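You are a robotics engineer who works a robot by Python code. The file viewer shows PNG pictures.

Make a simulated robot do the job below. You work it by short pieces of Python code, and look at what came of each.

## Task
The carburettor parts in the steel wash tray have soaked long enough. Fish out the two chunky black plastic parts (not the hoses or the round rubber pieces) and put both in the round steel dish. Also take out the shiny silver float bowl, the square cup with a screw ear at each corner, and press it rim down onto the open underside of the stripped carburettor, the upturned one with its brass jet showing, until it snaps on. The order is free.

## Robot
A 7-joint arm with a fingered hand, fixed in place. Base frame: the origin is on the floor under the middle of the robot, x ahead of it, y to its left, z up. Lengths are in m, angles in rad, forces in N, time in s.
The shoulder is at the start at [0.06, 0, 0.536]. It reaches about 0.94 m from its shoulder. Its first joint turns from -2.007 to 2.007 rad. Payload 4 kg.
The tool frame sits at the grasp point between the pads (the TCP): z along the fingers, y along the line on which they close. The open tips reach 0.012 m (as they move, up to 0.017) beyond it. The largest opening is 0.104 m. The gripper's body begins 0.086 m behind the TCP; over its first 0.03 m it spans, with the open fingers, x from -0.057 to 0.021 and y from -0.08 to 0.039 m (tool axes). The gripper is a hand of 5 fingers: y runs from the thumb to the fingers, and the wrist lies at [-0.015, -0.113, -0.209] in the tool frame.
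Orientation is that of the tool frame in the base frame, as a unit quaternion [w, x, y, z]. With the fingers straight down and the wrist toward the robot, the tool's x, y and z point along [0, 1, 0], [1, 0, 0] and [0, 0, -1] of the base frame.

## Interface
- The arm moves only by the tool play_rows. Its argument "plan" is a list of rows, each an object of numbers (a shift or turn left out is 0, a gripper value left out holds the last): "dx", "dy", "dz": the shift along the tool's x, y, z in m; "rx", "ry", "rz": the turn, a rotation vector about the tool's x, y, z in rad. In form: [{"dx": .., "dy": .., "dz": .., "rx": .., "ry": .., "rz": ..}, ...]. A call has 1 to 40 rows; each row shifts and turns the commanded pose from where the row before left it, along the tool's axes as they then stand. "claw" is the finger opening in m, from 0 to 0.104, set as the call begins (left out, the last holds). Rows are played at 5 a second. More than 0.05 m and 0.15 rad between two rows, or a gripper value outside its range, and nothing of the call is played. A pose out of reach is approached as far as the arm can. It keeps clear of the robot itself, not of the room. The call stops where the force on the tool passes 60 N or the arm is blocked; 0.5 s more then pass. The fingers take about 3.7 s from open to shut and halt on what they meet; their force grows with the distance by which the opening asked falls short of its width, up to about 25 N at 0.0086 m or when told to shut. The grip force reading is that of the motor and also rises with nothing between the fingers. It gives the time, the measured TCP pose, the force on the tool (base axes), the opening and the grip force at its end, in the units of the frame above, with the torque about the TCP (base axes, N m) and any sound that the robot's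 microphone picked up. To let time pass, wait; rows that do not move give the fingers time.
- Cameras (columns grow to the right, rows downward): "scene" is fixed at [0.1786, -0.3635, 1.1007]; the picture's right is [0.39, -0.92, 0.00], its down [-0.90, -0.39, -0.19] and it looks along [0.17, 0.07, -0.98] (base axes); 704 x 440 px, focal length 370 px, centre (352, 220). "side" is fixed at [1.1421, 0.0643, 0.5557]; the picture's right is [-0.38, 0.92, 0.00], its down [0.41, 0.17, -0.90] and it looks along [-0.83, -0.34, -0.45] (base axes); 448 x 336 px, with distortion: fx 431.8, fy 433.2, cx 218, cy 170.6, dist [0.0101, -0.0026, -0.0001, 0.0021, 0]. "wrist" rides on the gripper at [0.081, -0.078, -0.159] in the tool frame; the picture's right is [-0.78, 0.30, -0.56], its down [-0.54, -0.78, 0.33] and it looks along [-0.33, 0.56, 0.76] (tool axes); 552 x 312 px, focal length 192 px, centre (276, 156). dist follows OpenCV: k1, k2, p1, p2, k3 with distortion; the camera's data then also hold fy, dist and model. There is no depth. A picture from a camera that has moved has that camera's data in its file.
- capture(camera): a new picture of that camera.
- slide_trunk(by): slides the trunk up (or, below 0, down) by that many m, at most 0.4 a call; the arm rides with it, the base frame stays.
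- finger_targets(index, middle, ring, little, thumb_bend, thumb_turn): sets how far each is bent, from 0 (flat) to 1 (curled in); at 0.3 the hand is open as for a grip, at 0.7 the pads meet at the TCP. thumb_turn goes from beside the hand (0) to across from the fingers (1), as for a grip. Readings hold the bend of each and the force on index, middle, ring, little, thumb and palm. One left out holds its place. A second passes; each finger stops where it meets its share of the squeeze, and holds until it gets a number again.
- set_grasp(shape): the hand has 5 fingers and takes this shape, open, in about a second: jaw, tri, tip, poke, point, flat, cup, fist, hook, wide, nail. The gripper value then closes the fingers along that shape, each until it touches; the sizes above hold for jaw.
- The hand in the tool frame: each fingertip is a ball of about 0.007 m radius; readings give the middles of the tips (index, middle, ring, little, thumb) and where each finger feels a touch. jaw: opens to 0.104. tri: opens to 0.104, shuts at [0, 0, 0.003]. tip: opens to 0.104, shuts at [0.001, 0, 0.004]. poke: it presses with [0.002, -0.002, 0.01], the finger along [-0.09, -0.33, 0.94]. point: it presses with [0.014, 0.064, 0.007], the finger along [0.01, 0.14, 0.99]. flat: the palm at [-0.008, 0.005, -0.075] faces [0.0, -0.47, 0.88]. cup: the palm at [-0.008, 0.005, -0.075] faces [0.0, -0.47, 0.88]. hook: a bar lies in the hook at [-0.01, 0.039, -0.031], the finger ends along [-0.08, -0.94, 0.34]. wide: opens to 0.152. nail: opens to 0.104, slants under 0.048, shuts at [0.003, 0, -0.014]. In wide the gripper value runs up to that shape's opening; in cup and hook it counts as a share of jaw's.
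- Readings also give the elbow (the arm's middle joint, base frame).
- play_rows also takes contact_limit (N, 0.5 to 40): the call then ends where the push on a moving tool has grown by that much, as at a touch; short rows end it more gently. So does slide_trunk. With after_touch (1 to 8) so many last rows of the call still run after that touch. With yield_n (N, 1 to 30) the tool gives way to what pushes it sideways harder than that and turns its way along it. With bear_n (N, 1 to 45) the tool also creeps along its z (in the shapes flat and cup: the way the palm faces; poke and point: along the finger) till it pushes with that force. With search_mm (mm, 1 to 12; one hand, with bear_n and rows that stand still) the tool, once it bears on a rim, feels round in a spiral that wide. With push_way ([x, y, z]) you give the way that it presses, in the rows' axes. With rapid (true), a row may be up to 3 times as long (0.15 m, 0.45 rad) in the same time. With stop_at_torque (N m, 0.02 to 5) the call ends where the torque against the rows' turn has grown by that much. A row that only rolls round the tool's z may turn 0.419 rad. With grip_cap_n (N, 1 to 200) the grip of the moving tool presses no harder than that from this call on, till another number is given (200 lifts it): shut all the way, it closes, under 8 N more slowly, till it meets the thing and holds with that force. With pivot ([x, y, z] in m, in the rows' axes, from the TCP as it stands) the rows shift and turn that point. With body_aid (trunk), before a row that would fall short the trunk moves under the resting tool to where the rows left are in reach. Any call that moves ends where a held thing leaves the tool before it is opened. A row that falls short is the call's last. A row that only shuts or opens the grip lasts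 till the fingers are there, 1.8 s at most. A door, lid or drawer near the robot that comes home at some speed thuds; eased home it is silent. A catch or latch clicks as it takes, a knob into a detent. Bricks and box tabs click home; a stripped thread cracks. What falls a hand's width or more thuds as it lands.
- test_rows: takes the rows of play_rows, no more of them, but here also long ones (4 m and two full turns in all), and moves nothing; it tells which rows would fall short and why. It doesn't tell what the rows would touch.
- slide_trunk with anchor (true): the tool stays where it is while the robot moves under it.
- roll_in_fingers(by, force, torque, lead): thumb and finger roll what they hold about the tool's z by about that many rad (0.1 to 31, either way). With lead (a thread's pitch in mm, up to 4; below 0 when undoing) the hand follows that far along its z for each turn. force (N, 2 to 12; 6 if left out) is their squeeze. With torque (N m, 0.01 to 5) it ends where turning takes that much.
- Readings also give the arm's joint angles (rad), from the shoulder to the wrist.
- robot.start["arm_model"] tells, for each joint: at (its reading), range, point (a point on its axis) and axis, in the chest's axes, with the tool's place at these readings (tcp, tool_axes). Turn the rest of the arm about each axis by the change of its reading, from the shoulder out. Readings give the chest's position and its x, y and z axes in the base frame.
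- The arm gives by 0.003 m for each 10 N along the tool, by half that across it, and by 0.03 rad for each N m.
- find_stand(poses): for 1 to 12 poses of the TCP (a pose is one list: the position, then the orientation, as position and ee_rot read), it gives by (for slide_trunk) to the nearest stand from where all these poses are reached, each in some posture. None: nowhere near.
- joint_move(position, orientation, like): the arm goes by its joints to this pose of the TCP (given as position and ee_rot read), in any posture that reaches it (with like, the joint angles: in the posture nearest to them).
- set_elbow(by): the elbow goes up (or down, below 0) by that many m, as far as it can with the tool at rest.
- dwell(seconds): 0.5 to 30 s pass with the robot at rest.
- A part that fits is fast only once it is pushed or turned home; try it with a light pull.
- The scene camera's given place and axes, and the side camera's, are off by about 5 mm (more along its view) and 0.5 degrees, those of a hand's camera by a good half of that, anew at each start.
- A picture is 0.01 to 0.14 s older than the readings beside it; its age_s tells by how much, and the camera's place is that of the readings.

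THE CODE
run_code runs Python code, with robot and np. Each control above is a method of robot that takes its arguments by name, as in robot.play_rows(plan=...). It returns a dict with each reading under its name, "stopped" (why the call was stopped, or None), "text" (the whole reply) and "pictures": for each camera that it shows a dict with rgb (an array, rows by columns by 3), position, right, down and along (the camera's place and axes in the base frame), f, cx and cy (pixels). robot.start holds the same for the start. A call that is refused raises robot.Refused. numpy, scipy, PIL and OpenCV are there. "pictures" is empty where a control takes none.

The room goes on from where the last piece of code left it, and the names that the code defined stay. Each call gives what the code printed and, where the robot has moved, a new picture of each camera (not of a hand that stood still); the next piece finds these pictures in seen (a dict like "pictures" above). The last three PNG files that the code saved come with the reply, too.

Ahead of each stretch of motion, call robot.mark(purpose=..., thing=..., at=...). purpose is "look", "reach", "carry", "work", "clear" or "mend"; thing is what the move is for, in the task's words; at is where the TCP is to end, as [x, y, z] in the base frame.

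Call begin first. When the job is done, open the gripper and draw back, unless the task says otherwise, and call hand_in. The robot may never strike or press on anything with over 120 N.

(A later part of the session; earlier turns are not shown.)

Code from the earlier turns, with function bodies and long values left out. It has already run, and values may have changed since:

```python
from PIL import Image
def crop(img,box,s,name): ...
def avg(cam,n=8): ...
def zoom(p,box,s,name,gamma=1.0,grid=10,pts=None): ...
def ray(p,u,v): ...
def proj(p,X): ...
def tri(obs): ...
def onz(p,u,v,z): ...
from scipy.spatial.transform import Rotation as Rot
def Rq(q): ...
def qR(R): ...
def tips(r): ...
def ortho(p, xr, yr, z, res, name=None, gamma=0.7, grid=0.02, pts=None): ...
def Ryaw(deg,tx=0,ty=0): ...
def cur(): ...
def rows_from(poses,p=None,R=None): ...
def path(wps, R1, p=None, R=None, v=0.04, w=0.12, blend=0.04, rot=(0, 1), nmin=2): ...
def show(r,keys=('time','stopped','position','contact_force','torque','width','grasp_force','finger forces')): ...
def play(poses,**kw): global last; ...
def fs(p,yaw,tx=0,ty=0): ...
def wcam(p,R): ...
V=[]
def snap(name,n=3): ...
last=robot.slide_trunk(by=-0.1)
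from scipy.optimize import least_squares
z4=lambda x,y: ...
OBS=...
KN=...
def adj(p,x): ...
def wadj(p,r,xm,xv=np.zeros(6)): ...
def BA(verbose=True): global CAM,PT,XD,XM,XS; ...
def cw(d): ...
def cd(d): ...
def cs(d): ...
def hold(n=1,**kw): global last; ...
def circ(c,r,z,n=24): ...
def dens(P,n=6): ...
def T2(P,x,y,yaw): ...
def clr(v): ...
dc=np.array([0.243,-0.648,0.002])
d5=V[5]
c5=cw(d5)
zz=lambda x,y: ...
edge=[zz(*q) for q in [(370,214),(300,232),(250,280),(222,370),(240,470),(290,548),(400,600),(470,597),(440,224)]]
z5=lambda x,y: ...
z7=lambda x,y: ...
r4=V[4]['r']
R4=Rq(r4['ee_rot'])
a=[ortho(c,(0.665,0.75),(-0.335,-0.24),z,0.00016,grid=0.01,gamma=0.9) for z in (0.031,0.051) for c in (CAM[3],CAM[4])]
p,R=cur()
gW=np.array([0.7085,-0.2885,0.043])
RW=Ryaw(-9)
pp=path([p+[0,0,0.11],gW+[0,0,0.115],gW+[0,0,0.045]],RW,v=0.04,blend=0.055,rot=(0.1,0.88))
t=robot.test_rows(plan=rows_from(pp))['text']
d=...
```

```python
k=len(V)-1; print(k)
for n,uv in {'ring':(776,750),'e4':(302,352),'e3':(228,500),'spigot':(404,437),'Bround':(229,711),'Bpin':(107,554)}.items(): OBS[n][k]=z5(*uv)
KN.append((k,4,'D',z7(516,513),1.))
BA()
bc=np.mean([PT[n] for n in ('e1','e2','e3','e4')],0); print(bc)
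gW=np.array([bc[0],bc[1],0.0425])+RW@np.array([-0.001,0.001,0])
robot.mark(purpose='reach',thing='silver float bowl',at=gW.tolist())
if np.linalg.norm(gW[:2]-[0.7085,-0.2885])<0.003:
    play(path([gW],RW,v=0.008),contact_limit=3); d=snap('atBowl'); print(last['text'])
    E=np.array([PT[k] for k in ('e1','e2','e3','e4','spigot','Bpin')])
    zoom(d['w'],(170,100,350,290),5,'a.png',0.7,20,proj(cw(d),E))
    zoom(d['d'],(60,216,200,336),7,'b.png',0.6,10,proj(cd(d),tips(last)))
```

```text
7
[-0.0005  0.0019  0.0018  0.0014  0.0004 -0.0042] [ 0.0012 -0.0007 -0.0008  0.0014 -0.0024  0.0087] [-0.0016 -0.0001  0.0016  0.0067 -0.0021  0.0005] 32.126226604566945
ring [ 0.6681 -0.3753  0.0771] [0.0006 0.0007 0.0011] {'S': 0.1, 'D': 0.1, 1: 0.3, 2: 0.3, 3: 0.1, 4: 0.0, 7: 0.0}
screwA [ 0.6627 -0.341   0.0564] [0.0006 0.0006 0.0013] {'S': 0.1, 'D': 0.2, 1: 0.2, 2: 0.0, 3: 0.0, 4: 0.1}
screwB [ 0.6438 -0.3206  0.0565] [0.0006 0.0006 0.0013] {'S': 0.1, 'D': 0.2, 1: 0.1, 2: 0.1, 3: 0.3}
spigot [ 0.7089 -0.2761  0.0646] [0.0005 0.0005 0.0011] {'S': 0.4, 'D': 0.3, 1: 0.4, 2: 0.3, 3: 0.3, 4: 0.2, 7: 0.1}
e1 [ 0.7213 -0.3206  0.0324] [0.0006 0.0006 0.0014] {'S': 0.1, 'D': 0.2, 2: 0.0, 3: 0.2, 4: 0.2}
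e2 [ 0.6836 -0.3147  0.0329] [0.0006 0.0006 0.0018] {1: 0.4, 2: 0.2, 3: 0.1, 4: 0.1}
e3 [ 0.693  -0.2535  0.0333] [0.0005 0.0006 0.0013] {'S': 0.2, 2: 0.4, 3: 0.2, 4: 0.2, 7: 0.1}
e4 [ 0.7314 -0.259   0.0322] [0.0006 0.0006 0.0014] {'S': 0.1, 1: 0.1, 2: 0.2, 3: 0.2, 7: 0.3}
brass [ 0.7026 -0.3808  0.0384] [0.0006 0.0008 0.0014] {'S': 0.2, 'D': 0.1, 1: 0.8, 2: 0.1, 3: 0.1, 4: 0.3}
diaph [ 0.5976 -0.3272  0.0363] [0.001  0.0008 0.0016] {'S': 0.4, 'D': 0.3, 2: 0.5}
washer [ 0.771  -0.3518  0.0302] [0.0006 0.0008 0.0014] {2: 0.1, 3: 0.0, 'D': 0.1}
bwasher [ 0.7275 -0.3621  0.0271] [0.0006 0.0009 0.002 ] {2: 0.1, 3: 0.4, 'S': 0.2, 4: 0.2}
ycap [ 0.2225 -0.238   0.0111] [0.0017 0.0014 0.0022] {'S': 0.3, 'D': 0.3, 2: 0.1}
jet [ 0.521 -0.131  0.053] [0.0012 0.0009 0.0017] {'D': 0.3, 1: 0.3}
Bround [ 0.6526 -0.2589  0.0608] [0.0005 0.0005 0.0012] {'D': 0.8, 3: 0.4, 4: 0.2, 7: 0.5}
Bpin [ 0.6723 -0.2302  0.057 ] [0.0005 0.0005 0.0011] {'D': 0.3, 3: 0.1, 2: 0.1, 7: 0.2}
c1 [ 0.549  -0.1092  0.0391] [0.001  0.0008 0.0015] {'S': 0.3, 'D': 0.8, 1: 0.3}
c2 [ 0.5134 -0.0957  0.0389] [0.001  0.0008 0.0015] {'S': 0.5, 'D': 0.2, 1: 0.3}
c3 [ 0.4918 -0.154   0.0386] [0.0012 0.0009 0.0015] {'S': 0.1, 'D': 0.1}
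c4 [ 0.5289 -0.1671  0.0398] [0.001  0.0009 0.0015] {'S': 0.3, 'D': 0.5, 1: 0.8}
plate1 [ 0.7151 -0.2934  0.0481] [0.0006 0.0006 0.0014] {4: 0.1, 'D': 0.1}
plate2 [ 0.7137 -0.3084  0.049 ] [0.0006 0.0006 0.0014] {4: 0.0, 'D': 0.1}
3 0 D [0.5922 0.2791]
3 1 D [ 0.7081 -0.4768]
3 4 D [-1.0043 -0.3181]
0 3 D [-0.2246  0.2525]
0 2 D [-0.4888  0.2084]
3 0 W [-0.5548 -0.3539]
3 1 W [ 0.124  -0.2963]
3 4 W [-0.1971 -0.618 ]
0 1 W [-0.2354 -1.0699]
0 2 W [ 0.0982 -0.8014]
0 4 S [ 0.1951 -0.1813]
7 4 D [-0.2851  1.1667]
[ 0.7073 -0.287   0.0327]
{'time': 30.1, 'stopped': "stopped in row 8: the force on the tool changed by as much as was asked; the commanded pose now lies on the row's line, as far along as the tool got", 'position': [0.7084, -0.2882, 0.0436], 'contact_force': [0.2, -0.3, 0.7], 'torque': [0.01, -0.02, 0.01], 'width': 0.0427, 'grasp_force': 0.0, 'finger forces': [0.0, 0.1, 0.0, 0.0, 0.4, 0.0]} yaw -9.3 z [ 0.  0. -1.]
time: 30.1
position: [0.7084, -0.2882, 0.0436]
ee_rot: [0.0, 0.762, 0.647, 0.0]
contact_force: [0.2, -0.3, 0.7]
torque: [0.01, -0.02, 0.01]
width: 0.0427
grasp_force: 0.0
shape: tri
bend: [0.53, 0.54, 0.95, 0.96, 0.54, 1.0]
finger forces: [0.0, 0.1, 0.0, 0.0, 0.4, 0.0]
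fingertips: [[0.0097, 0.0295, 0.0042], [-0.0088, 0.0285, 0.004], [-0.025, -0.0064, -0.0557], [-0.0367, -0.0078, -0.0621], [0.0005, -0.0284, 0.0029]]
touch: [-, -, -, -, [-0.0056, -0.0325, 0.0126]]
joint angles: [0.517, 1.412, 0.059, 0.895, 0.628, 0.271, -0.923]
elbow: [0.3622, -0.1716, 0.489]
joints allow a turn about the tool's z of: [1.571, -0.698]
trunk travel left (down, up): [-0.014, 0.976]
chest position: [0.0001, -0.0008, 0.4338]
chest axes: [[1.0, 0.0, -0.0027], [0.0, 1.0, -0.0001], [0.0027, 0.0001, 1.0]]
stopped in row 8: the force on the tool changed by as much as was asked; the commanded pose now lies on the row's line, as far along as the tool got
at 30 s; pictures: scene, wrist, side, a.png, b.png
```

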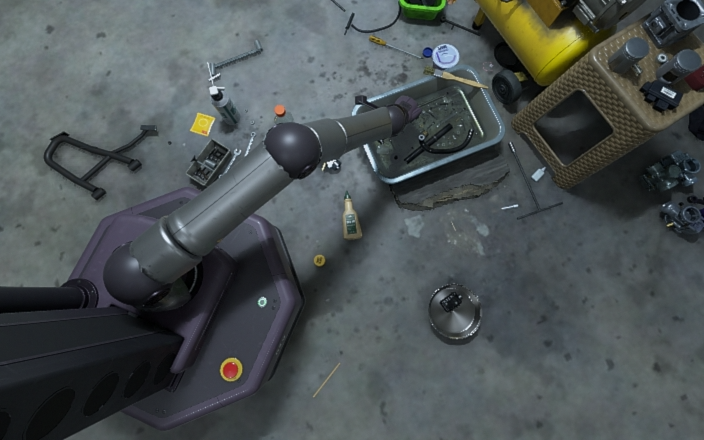

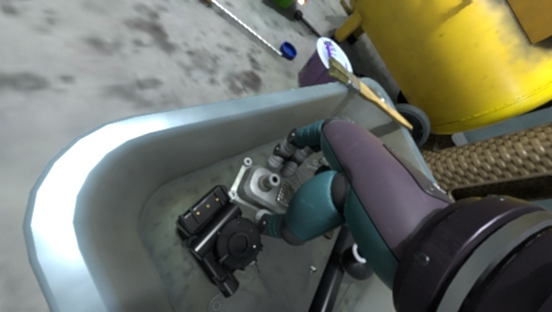

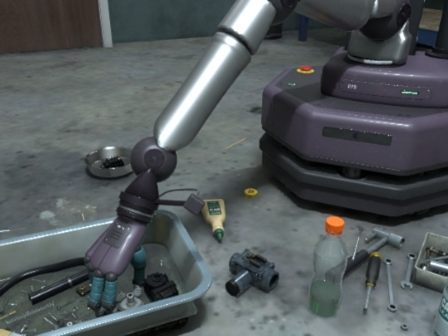

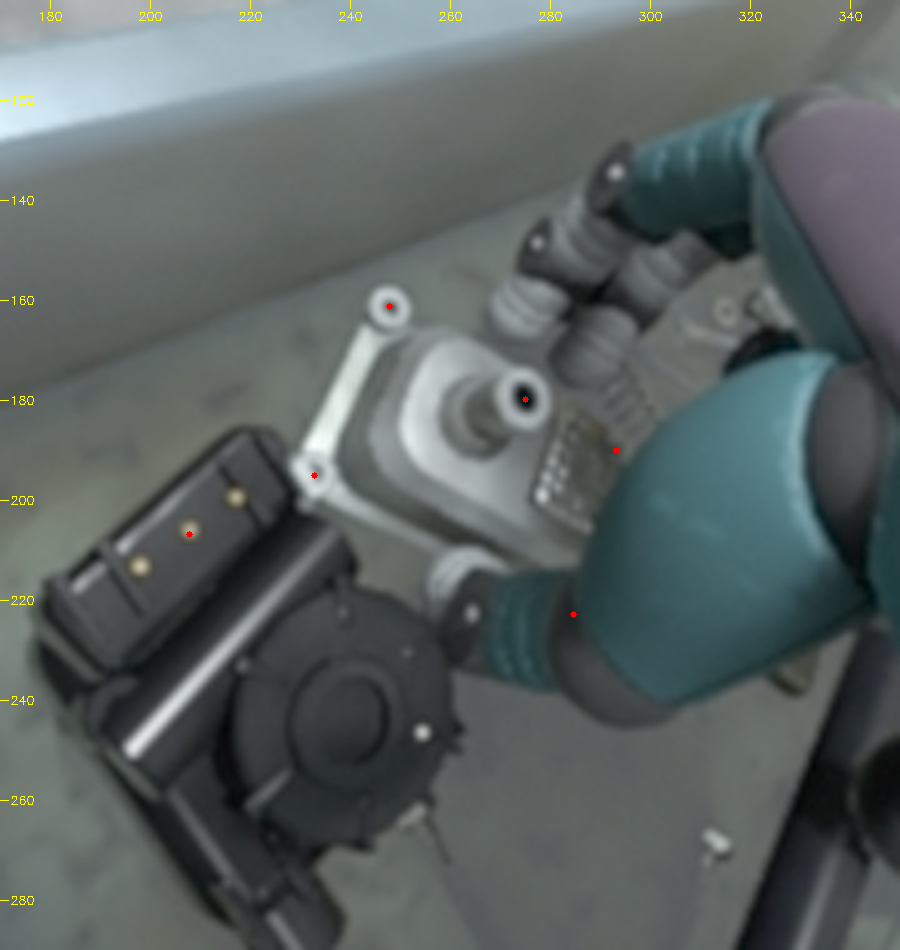

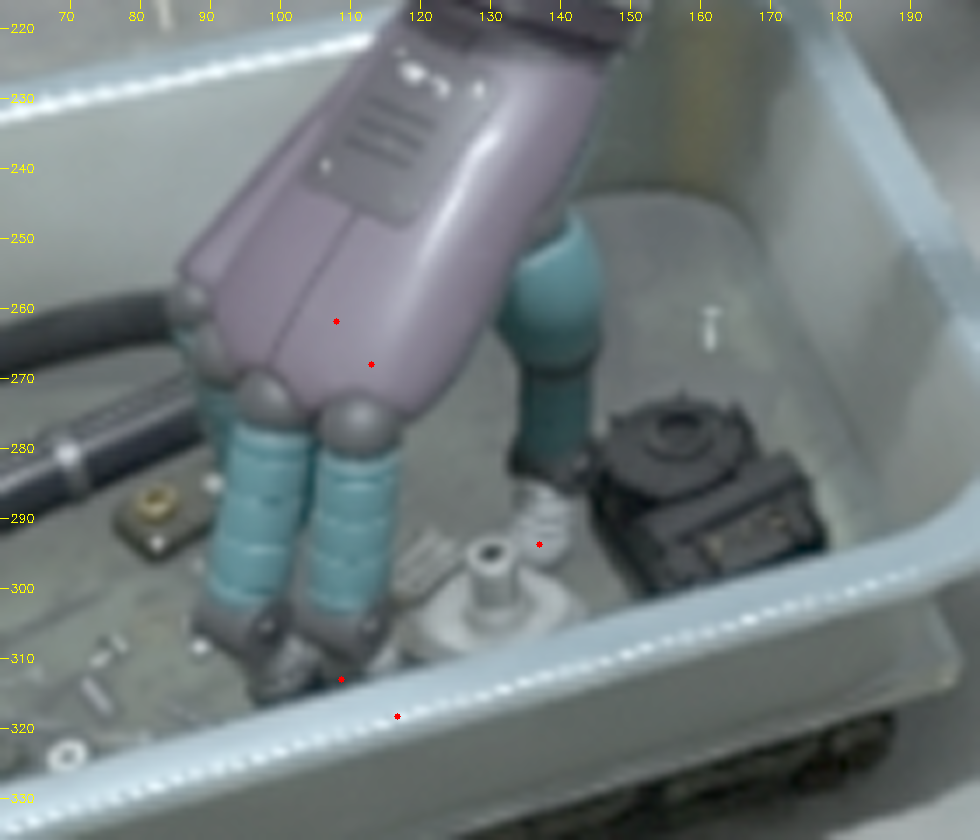

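```python
hold(1,claw=0.0,grip_cap_n=20); print(last['text'])
d=snap('gripBowl')
zoom(d['w'],(210,140,310,240),10,'a.png',0.7,10,proj(cw(d),E))
zoom(d['d'],(60,216,200,336),7,'b.png',0.6,10,proj(cd(d),E))
```

```text
{'time': 31.5, 'stopped': None, 'position': [0.7079, -0.2886, 0.0433], 'contact_force': [-0.8, -0.4, 1.1], 'torque': [0.01, -0.01, -0.03], 'width': 0.0287, 'grasp_force': 20.1, 'finger forces': [8.8, 9.0, 0.0, 0.0, 17.9, 0.0]} yaw -9.4 z [ 0.0015  0.0013 -1.    ]
time: 31.5
position: [0.7079, -0.2886, 0.0433]
ee_rot: [0.0, 0.763, 0.647, 0.001]
contact_force: [-0.8, -0.4, 1.1]
mean force: [-0.08, 0.1, 1.23]
torque: [0.01, -0.01, -0.03]
width: 0.0287
grasp_force: 20.1
shape: tri
bend: [0.6, 0.6, 0.99, 1.0, 0.58, 1.0]
finger forces: [8.8, 9.0, 0.0, 0.0, 17.9, 0.0]
fingertips: [[0.0093, 0.0214, 0.0028], [-0.0079, 0.0199, 0.0025], [-0.0249, -0.0069, -0.0624], [-0.0362, -0.0072, -0.0667], [0.0001, -0.0223, 0.0035]]
touch: [[0.0094, 0.0163, 0.004], [-0.0079, 0.0165, 0.0037], -, -, [-0.0001, -0.0175, 0.0027]]
joint angles: [0.52, 1.412, 0.065, 0.897, 0.628, 0.267, -0.927]
elbow: [0.3618, -0.1704, 0.4886]
joints allow a turn about the tool's z of: [1.571, -0.698]
trunk travel left (down, up): [-0.014, 0.976]
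chest position: [-0.0, -0.0008, 0.4338]
chest axes: [[1.0, 0.0, -0.0026], [0.0, 1.0, -0.0001], [0.0026, 0.0001, 1.0]]
at 32 s; pictures: scene, wrist, side, a.png, b.png
```

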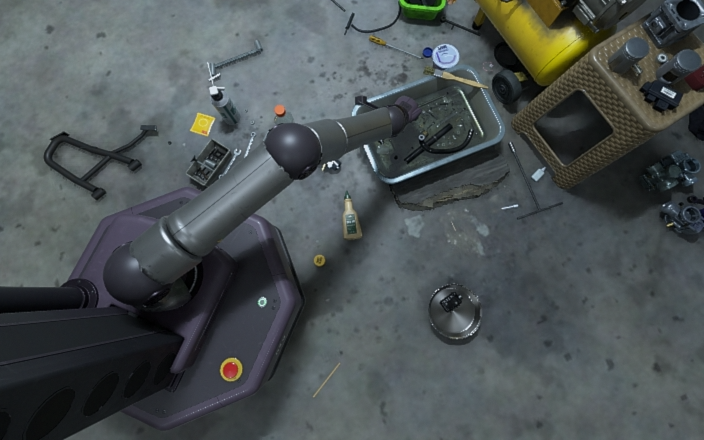

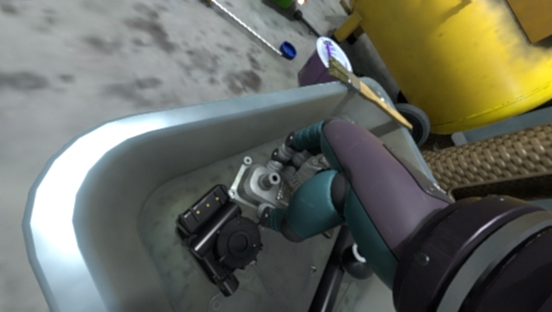

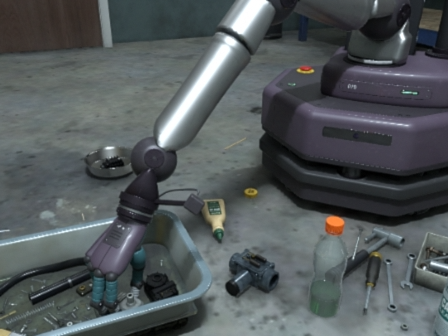

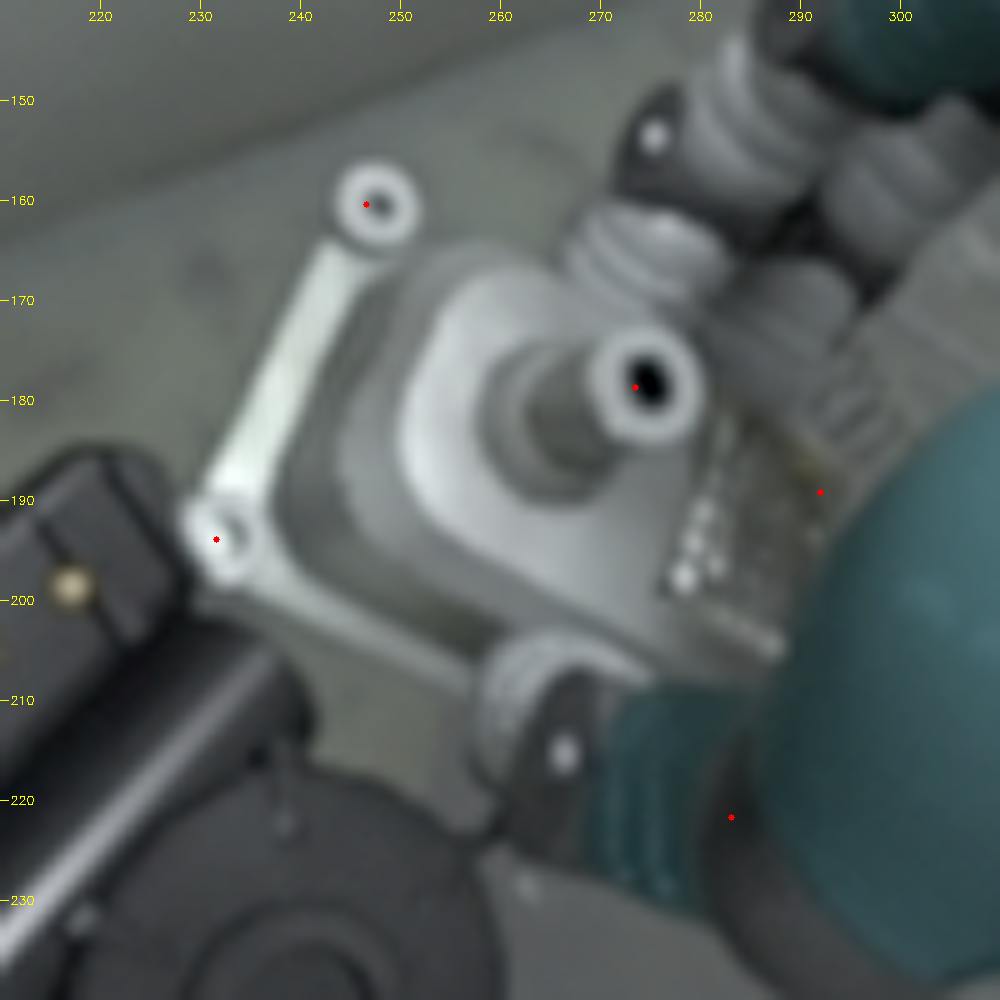

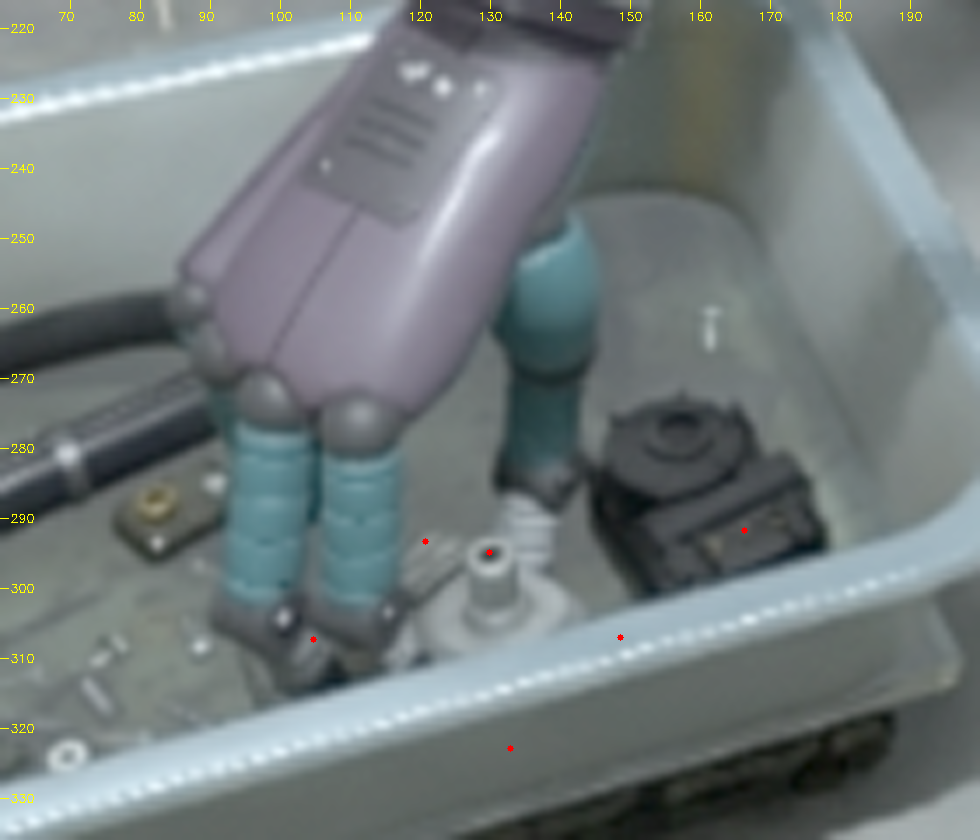

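```python
p,R=cur()
cc=np.mean([PT[n] for n in ('c1','c2','c3','c4')],0); print(cc)
C=np.array([PT[n] for n in ('c1','c2','c3','c4')])
RC=Ryaw(-20.3)
tC=np.array([cc[0],cc[1]-0.001,0.056])
pp=path([p+[0,0,0.10],tC+[0,0,0.088],tC+[0,0,0.03]],RC,v=0.025,blend=0.05,rot=(0.2,0.7))
for i,(q,Q) in enumerate(pp): print(i,q,proj(wcam(q,Q),C).round().tolist())
print(robot.test_rows(plan=rows_from(pp))['text'])
```

```text
[ 0.5208 -0.1315  0.0391]
0 [ 0.7079 -0.2886  0.0515] [[-480.0, 580.0], [-1387.0, 1219.0], [-530.0, 1034.0], [-164.0, 611.0]]
1 [ 0.7079 -0.2886  0.0679] [[-349.0, 508.0], [-851.0, 874.0], [-362.0, 833.0], [-112.0, 547.0]]
2 [ 0.7079 -0.2886  0.0925] [[-232.0, 443.0], [-510.0, 655.0], [-225.0, 670.0], [-62.0, 484.0]]
3 [ 0.7051 -0.2862  0.1166] [[-146.0, 395.0], [-320.0, 533.0], [-132.0, 564.0], [-18.0, 434.0]]
4 [ 0.6936 -0.2767  0.1356] [[-62.0, 357.0], [-172.0, 454.0], [-38.0, 484.0], [38.0, 391.0]]
5 [ 0.6758 -0.2618  0.143 ] [[4.0, 325.0], [-73.0, 400.0], [32.0, 427.0], [86.0, 354.0]]
6 [ 0.657  -0.2461  0.1435] [[52.0, 300.0], [-7.0, 362.0], [82.0, 388.0], [124.0, 327.0]]
7 [ 0.6381 -0.2304  0.1436] [[90.0, 278.0], [45.0, 331.0], [121.0, 355.0], [154.0, 303.0]]
8 [ 0.6192 -0.2146  0.1436] [[121.0, 259.0], [86.0, 305.0], [153.0, 327.0], [179.0, 282.0]]
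9 [ 0.6003 -0.1989  0.1437] [[147.0, 242.0], [119.0, 282.0], [179.0, 303.0], [199.0, 263.0]]
10 [ 0.5814 -0.1831  0.1438] [[169.0, 226.0], [146.0, 262.0], [200.0, 282.0], [216.0, 246.0]]
11 [ 0.5626 -0.1674  0.1438] [[187.0, 211.0], [168.0, 243.0], [216.0, 263.0], [230.0, 231.0]]
12 [ 0.5437 -0.1517  0.1424] [[203.0, 197.0], [186.0, 226.0], [231.0, 246.0], [242.0, 217.0]]
13 [ 0.5266 -0.1373  0.133 ] [[218.0, 185.0], [203.0, 211.0], [245.0, 232.0], [255.0, 204.0]]
14 [ 0.5208 -0.1325  0.1106] [[228.0, 177.0], [213.0, 204.0], [256.0, 226.0], [266.0, 198.0]]
15 [ 0.5208 -0.1325  0.0942] [[233.0, 174.0], [218.0, 202.0], [263.0, 226.0], [273.0, 196.0]]
16 [ 0.5208 -0.1325  0.086 ] [[235.0, 172.0], [220.0, 201.0], [266.0, 225.0], [276.0, 195.0]]
every row is in reach
fingertips at the last pose, as now bent (base frame): [[0.543, -0.133, 0.082], [0.537, -0.149, 0.083], [0.505, -0.155, 0.148], [0.501, -0.165, 0.153], [0.498, -0.126, 0.083]]
at 32 s; pictures: scene, wrist, side
```

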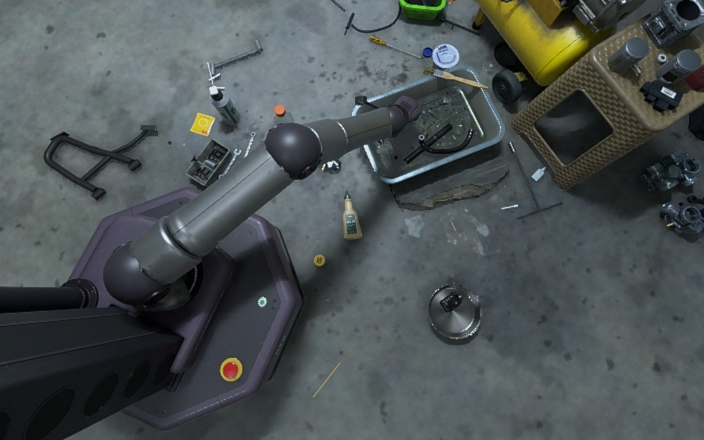

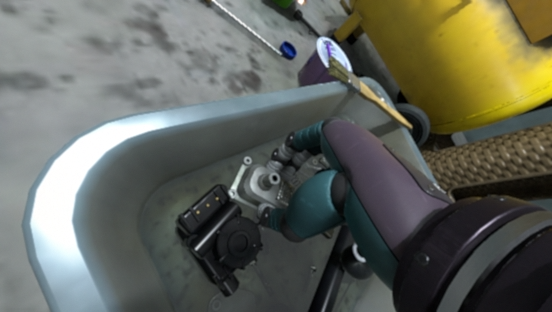

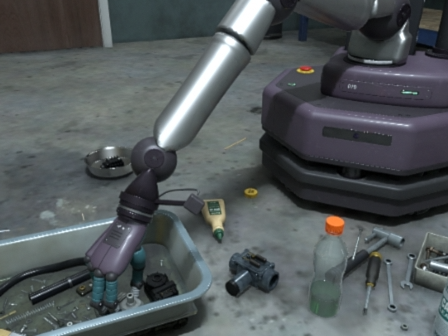

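```python
robot.mark(purpose='carry',thing='float bowl to the stripped carburettor',at=tC.tolist())
play(path([p+[0,0,0.10],[0.541,-0.150,0.14]],RC,v=0.025,blend=0.05,rot=(0.25,0.9)))
d=snap('nearCarb',5)
zoom(d['w'],(170,145,300,265),9,'a.png',0.6,10)
zoom(d['d'],(205,180,300,300),9,'b.png',0.6,10)
```

```text
{'time': 34.9, 'stopped': None, 'position': [0.5395, -0.1511, 0.1396], 'contact_force': [0.8, -0.4, -0.7], 'torque': [0.04, 0.0, -0.02], 'width': 0.0285, 'grasp_force': 20.2, 'finger forces': [9.4, 8.5, 0.0, 0.0, 18.0, 0.1]} yaw -20.0 z [-0.0033 -0.0023 -1.    ]
at 35 s; pictures: scene, wrist, side, a.png, b.png
```

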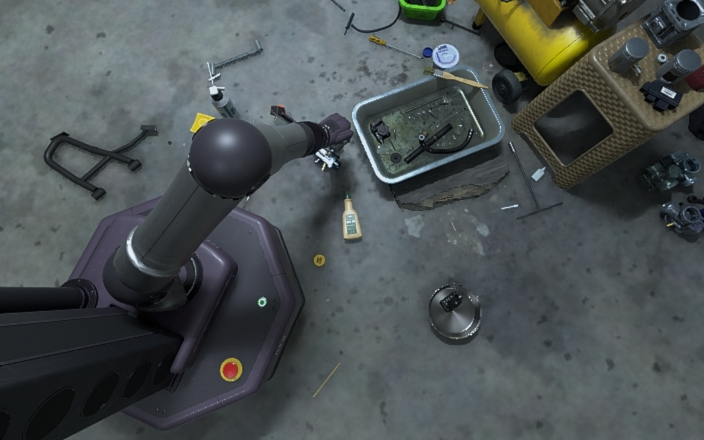

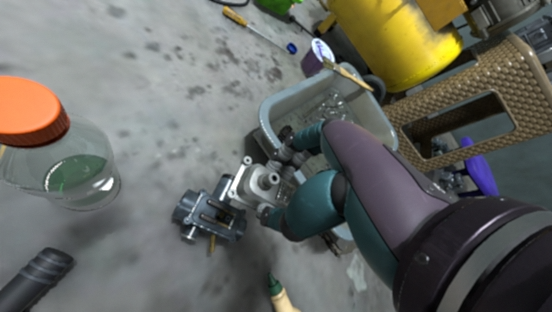

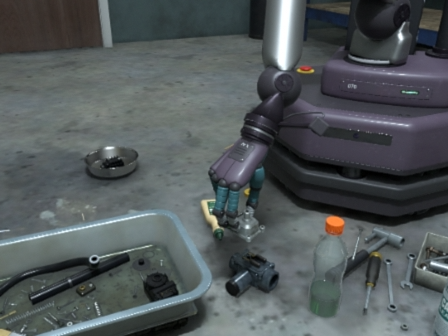

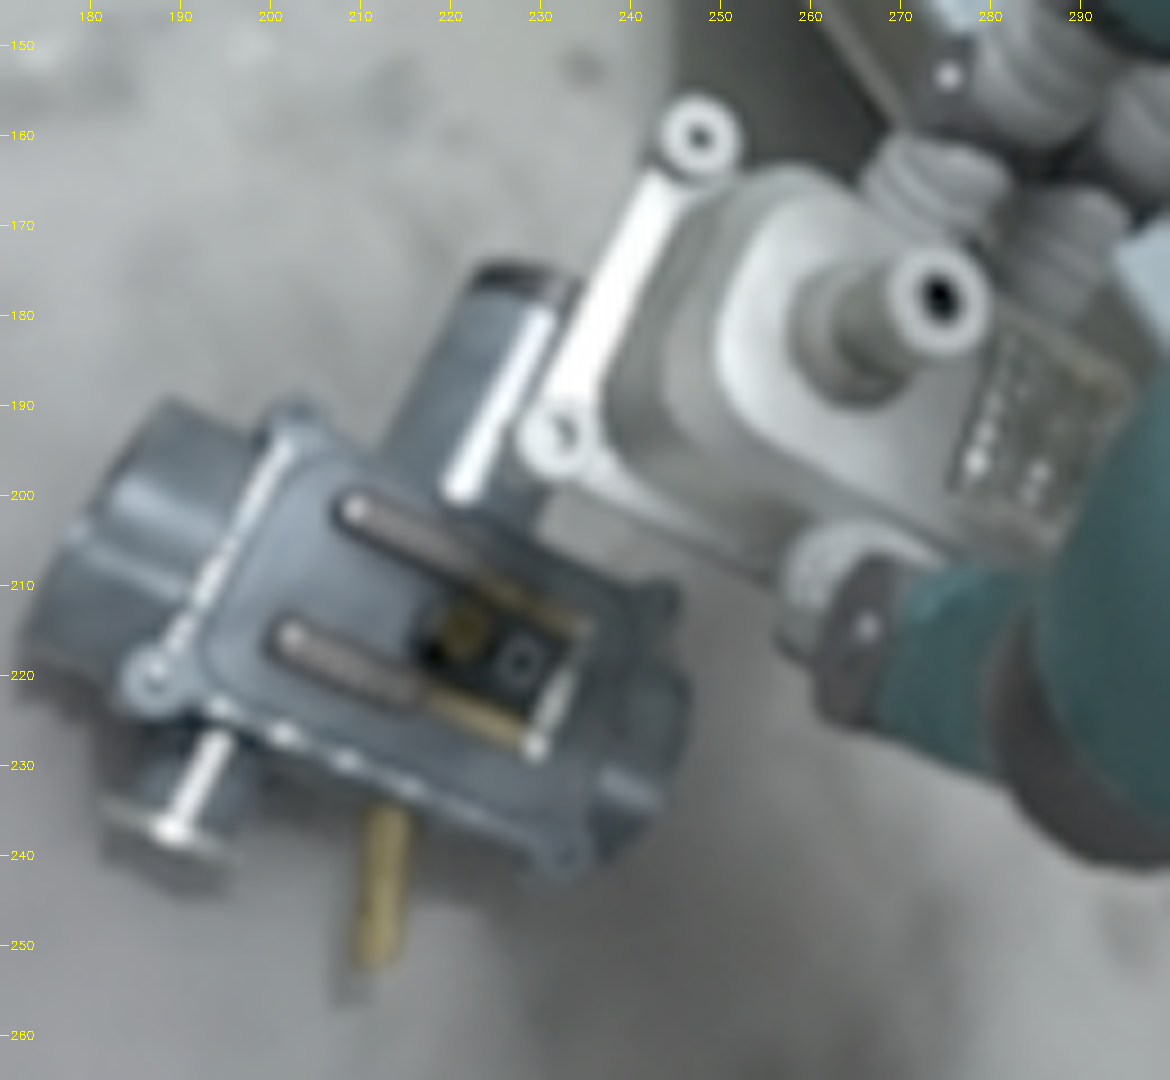

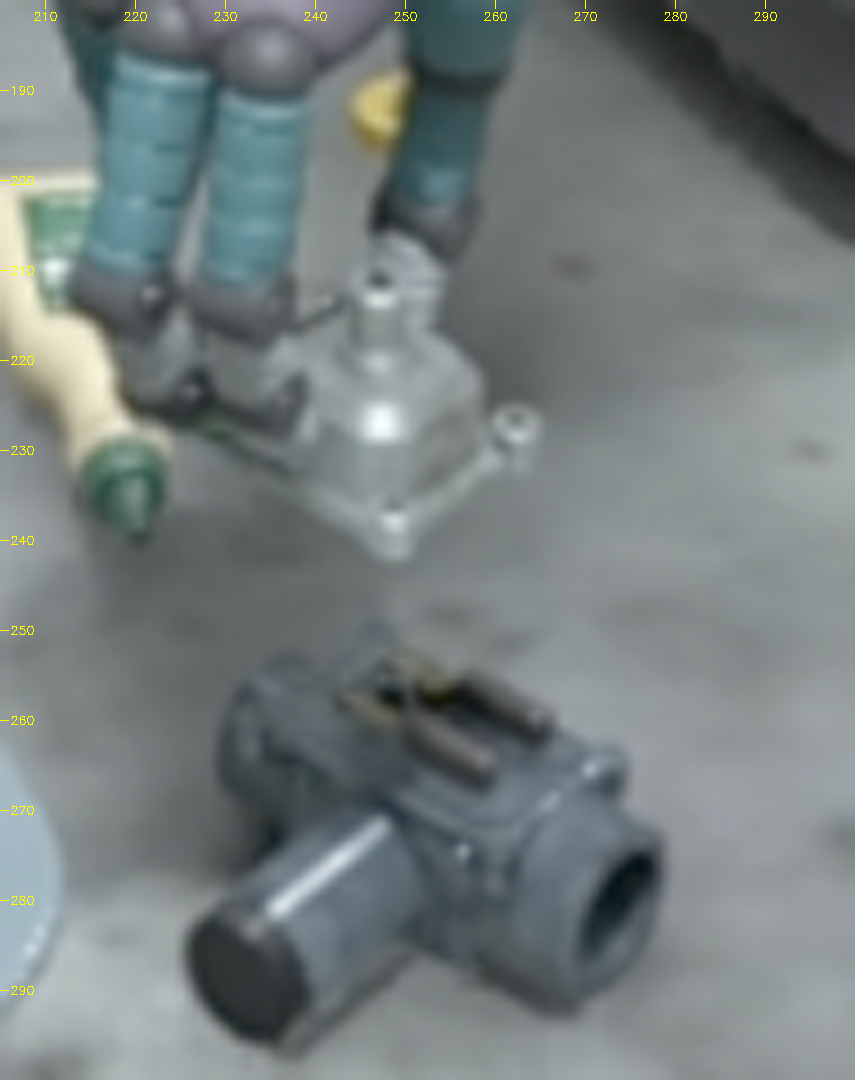

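```python
k=len(V)-1; print(k,[v['name'] for v in V])
z9=lambda x,y:(170+x/9,145+y/9)
for n,uv in {'c1':(298,427),'c2':(156,684),'c3':(565,857),'c4':(661,601),'jet':(465,632)}.items(): OBS[n][k]=z9(*uv)
for n,uv in {'e4':(389,307),'e3':(315,474),'spigot':(525,397),'Bpin':(189,530)}.items(): OBS[n][8]=z5(*uv)
OBS.pop('Bround',None)
BA(False)
for n in ('c1','c2','c3','c4','jet'): print(n,PT[n],{kk:round(float(np.linalg.norm(proj(CAM[kk],PT[n])[0]-uv)),1) for kk,uv in OBS[n].items()})
def fitrect(Q):  # order: (+s,+l),(-s,+l),(-s,-l),(+s,-l)
    c=Q.mean(0); s=(Q[0]+Q[3]-Q[1]-Q[2])/4; l=(Q[0]+Q[1]-Q[2]-Q[3])/4
    return c,np.linalg.norm(s),np.linalg.norm(l),np.degrees(np.arctan2(s[1],s[0])),np.degrees(np.arctan2(-l[0],l[1]))
C=np.array([PT[n] for n in ('c1','c2','c3','c4')]); Eb=np.array([PT[n] for n in ('e4','e3','e2','e1')])
print('carb',fitrect(C)); print('bowl',fitrect(Eb))
bc,hs,hl,y1,y2=fitrect(Eb); Rz=lambda a:Rot.from_euler('z',a,degrees=True).as_matrix()
yb=(y1*hs**2+y2*hl**2)/(hs**2+hl**2)
BM={'e4':np.array([hs,hl,0]),'e3':np.array([-hs,hl,0]),'e2':np.array([-hs,-hl,0]),'e1':np.array([hs,-hl,0]),'spigot':Rz(yb).T@(PT['spigot']-bc)}; print(BM)
def fitbowl(obs,x0):
    def f(x):
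        Rb=Rot.from_euler('xyz',x[3:],degrees=True).as_matrix()
        return np.concatenate([(proj(c,x[:3]+Rb@BM[n])[0]-uv)/s for c,n,uv,s in obs])
    s=least_squares(f,x0,x_scale=[.001]*3+[1]*3); return s.x,s.fun
z9d=lambda x,y:(205+x/9,180+y/9)
p,R=cur()
xb,fu=fitbowl([(CAM[k],'e4',z9(700,137),.3),(CAM[k],'e3',z9(562,436),.3),(CAM[k],'spigot',z9(939,299),.3),(CAM['D'],'e4',z9d(394,513),.5),(CAM['D'],'e3',z9d(517,421),.5),(CAM['D'],'spigot',z9d(378,283),.5)],np.r_[p-[0,0,.01],0,0,-20])
print(xb,fu,'in tool',R.T@(xb[:3]-p))
a=[ortho(c,(0.475,0.565),(-0.18,-0.085),C[:,2].mean(),0.00016,grid=0.01,gamma=0.5,pts=[np.r_[q,0.0042] for q in C]) for c in (CAM[k],CAM['S'],CAM[1],CAM['D'])]
Image.fromarray(np.vstack([np.hstack(a[:2]),np.hstack(a[2:])])).save('c.png')
```

```text
10 ['start', 'mid', 'overA', 'overA2', 'atA', 'overDish', 'inDish', 'overBowl', 'atBowl', 'gripBowl', 'nearCarb']
c1 [ 0.5484 -0.1088  0.039 ] {'S': 0.2, 'D': 1.2, 1: 0.1, 10: 0.4}
c2 [ 0.5126 -0.096   0.0385] {'S': 0.6, 'D': 0.2, 1: 0.2, 10: 0.2}
c3 [ 0.4922 -0.1548  0.0395] {'S': 0.2, 'D': 0.5, 10: 0.3}
c4 [ 0.5289 -0.1669  0.04  ] {'S': 0.4, 'D': 0.7, 1: 0.7, 10: 0.2}
jet [ 0.5206 -0.1316  0.053 ] {'D': 0.5, 1: 0.0, 10: 0.2}
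carb (array([ 0.5205, -0.1316,  0.0393]), np.float64(0.01918469387376575), np.float64(0.030898919620098945), np.float64(-18.922710369313883), np.float64(-18.833750934389016))
bowl (array([ 0.7074, -0.2869,  0.0327]), np.float64(0.01925506522625009), np.float64(0.03109896170632966), np.float64(-8.544744504816736), np.float64(-8.968327970421825))
{'e4': array([0.0193, 0.0311, 0.    ]), 'e3': array([-0.0193,  0.0311,  0.    ]), 'e2': array([-0.0193, -0.0311,  0.    ]), 'e1': array([ 0.0193, -0.0311,  0.    ]), 'spigot': array([-0.0001,  0.011 ,  0.0319])}
[  0.5397  -0.1495   0.1291  -0.4535   0.0693 -19.2868] [-0.2278 -0.2853 -0.9655  0.6132  0.3037 -0.3739 -1.2992 -1.178  -0.9276
  0.2537 -0.4179  0.0014] in tool [ 0.0016 -0.0004  0.0105]
at 35 s; pictures: c.png
```

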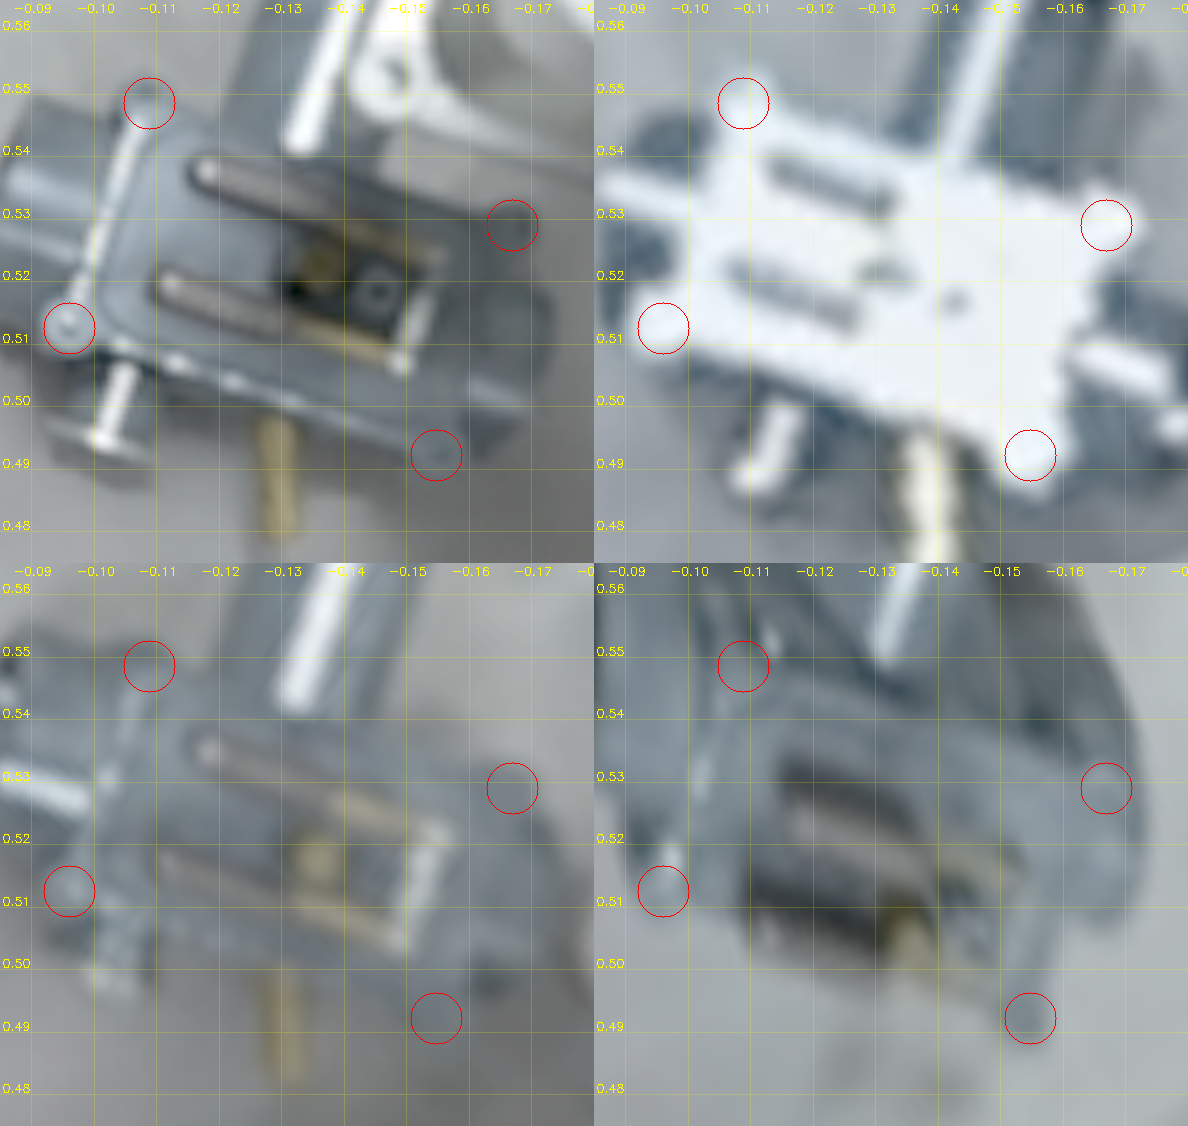

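```python
cc=C.mean(0); bt=R.T@(xb[:3]-p); RC=Ryaw(-19.5)
tC=cc+[0,0,0.007]-RC@bt; print(tC)
robot.mark(purpose='carry',thing='float bowl to the stripped carburettor',at=tC.tolist())
play(path([tC+[0,0,0.06],tC+[0,0,0.018]],RC,v=0.018,blend=0.03))
d=snap('hover',5); k=len(V)-1
zoom(d['w'],(205,145,295,235),12,'a.png',0.6,10,proj(cw(d),C))
zoom(d['d'],(215,220,290,300),13,'b.png',0.6,10)
```

```text
[ 0.5203 -0.1333  0.0568]
{'time': 36.6, 'stopped': None, 'position': [0.522, -0.1321, 0.0749], 'contact_force': [-0.7, 0.3, -0.6], 'torque': [-0.01, 0.01, -0.01], 'width': 0.0285, 'grasp_force': 19.9, 'finger forces': [9.3, 8.5, 0.1, 0.0, 17.9, 0.0]} yaw -20.0 z [ 0.0016  0.0011 -1.    ]
at 37 s; pictures: scene, wrist, side, a.png, b.png
```

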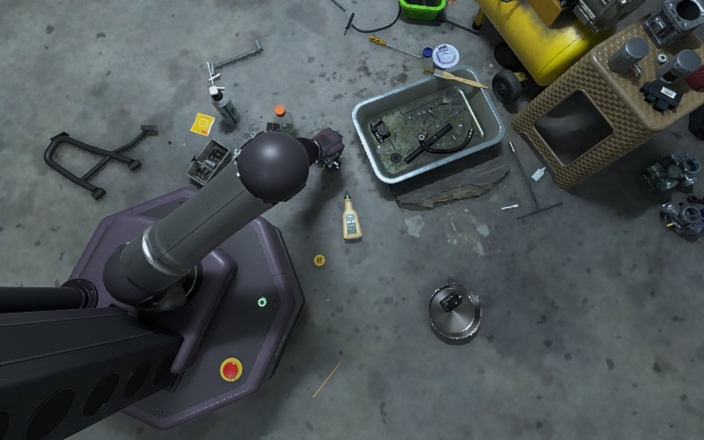

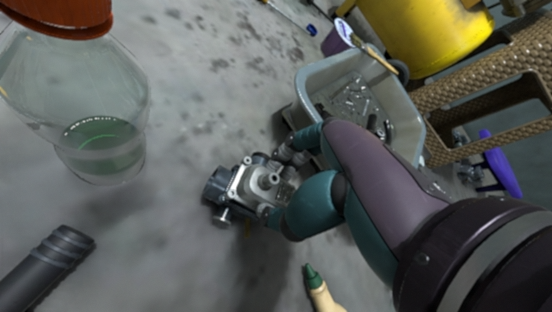

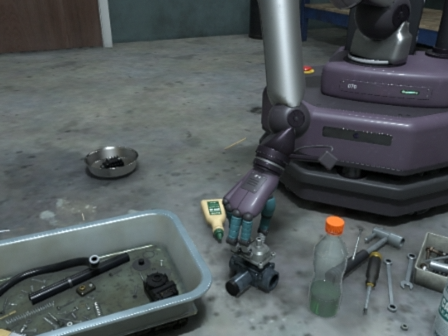

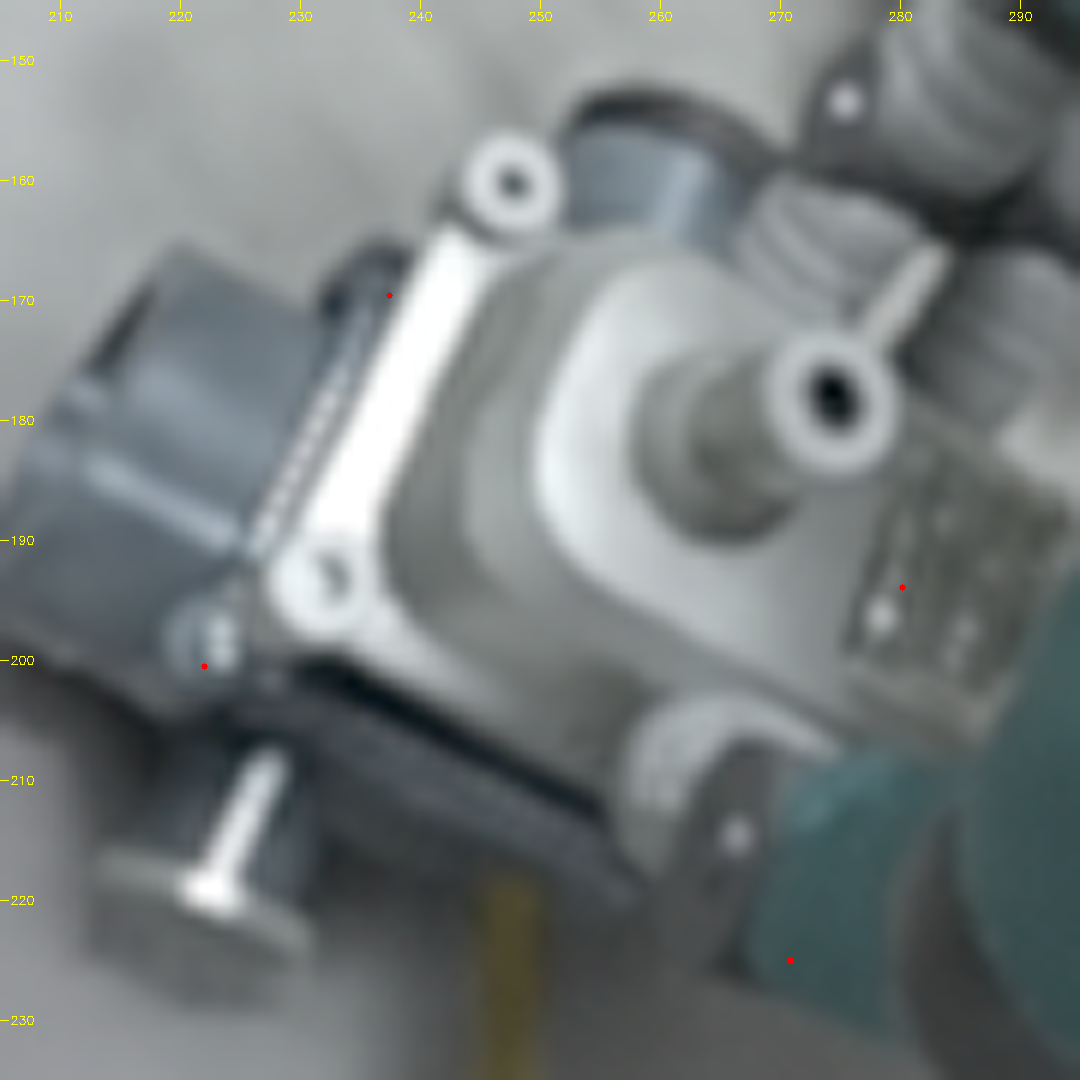

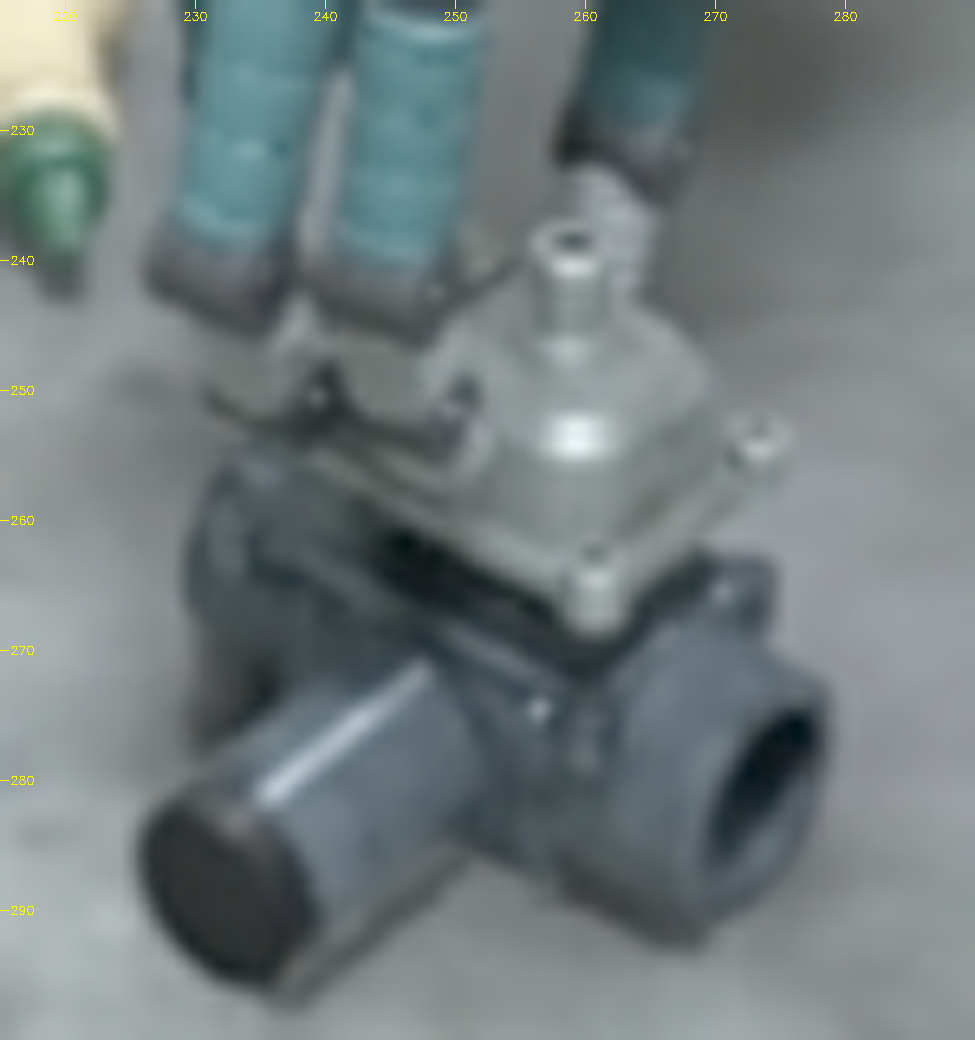

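```python
z12=lambda x,y:(205+x/12,145+y/12); z13=lambda x,y:(215+x/13,220+y/13)
c=cw(d)
o1=onz(c,*z12(383,283),cc[2])-C[0]; o2=onz(c,*z12(208,641),cc[2])-C[1]; print(o1,o2)
sh=-(0.35*o1+0.65*o2); sh[2]=0; c2=adj(c,np.r_[sh,0,0,0])
p,R=cur()
wo=[('e4',z12(514,184)),('e3',z12(329,579)),('spigot',z12(832,399))]
do=[('e4',z13(594,561)),('e3',z13(758,433)),('spigot',z13(574,243))]
for cam in (c,c2):
    x,fu=fitbowl([(cam,n,uv,.3) for n,uv in wo]+[(CAM['D'],n,uv,.4) for n,uv in do],np.r_[p-[0,0,.01],0,0,-20]); print(x,'offset',x[:3]-cc,fu.round(1))
print('by readings',p+R@bt-cc, 'wrist only',p+sh+R@bt-cc)
a=[ortho(cm,(0.48,0.58),(-0.17,-0.07),cc[2],0.00018,grid=0.01,gamma=0.5,pts=[np.r_[q,0.0042] for q in C]) for cm in (CAM[10],c2)]
Image.fromarray(np.hstack(a)).save('c.png')
```

```text
[0.001  0.0008 0.0003] [0.002  0.0002 0.0007]
[  0.5223  -0.1311   0.0665  -1.0245  -0.3325 -19.6036] offset [0.0018 0.0005 0.0272] [ 0.2 -1.  -1.7  1.4  0.4 -0.6 -1.7 -0.6 -0.9 -0.3 -0.7  0.1]
[  0.521   -0.1319   0.0656  -0.7828  -0.3105 -19.5177] offset [ 0.0004 -0.0002  0.0263] [-0.1 -0.9 -1.7  1.1 -0.1 -0.5 -2.  -1.1 -1.3 -0.8 -1.2 -0.2]
by readings [0.0017 0.0012 0.0251] wrist only [0.     0.0007 0.0251]
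at 37 s; pictures: c.png
```

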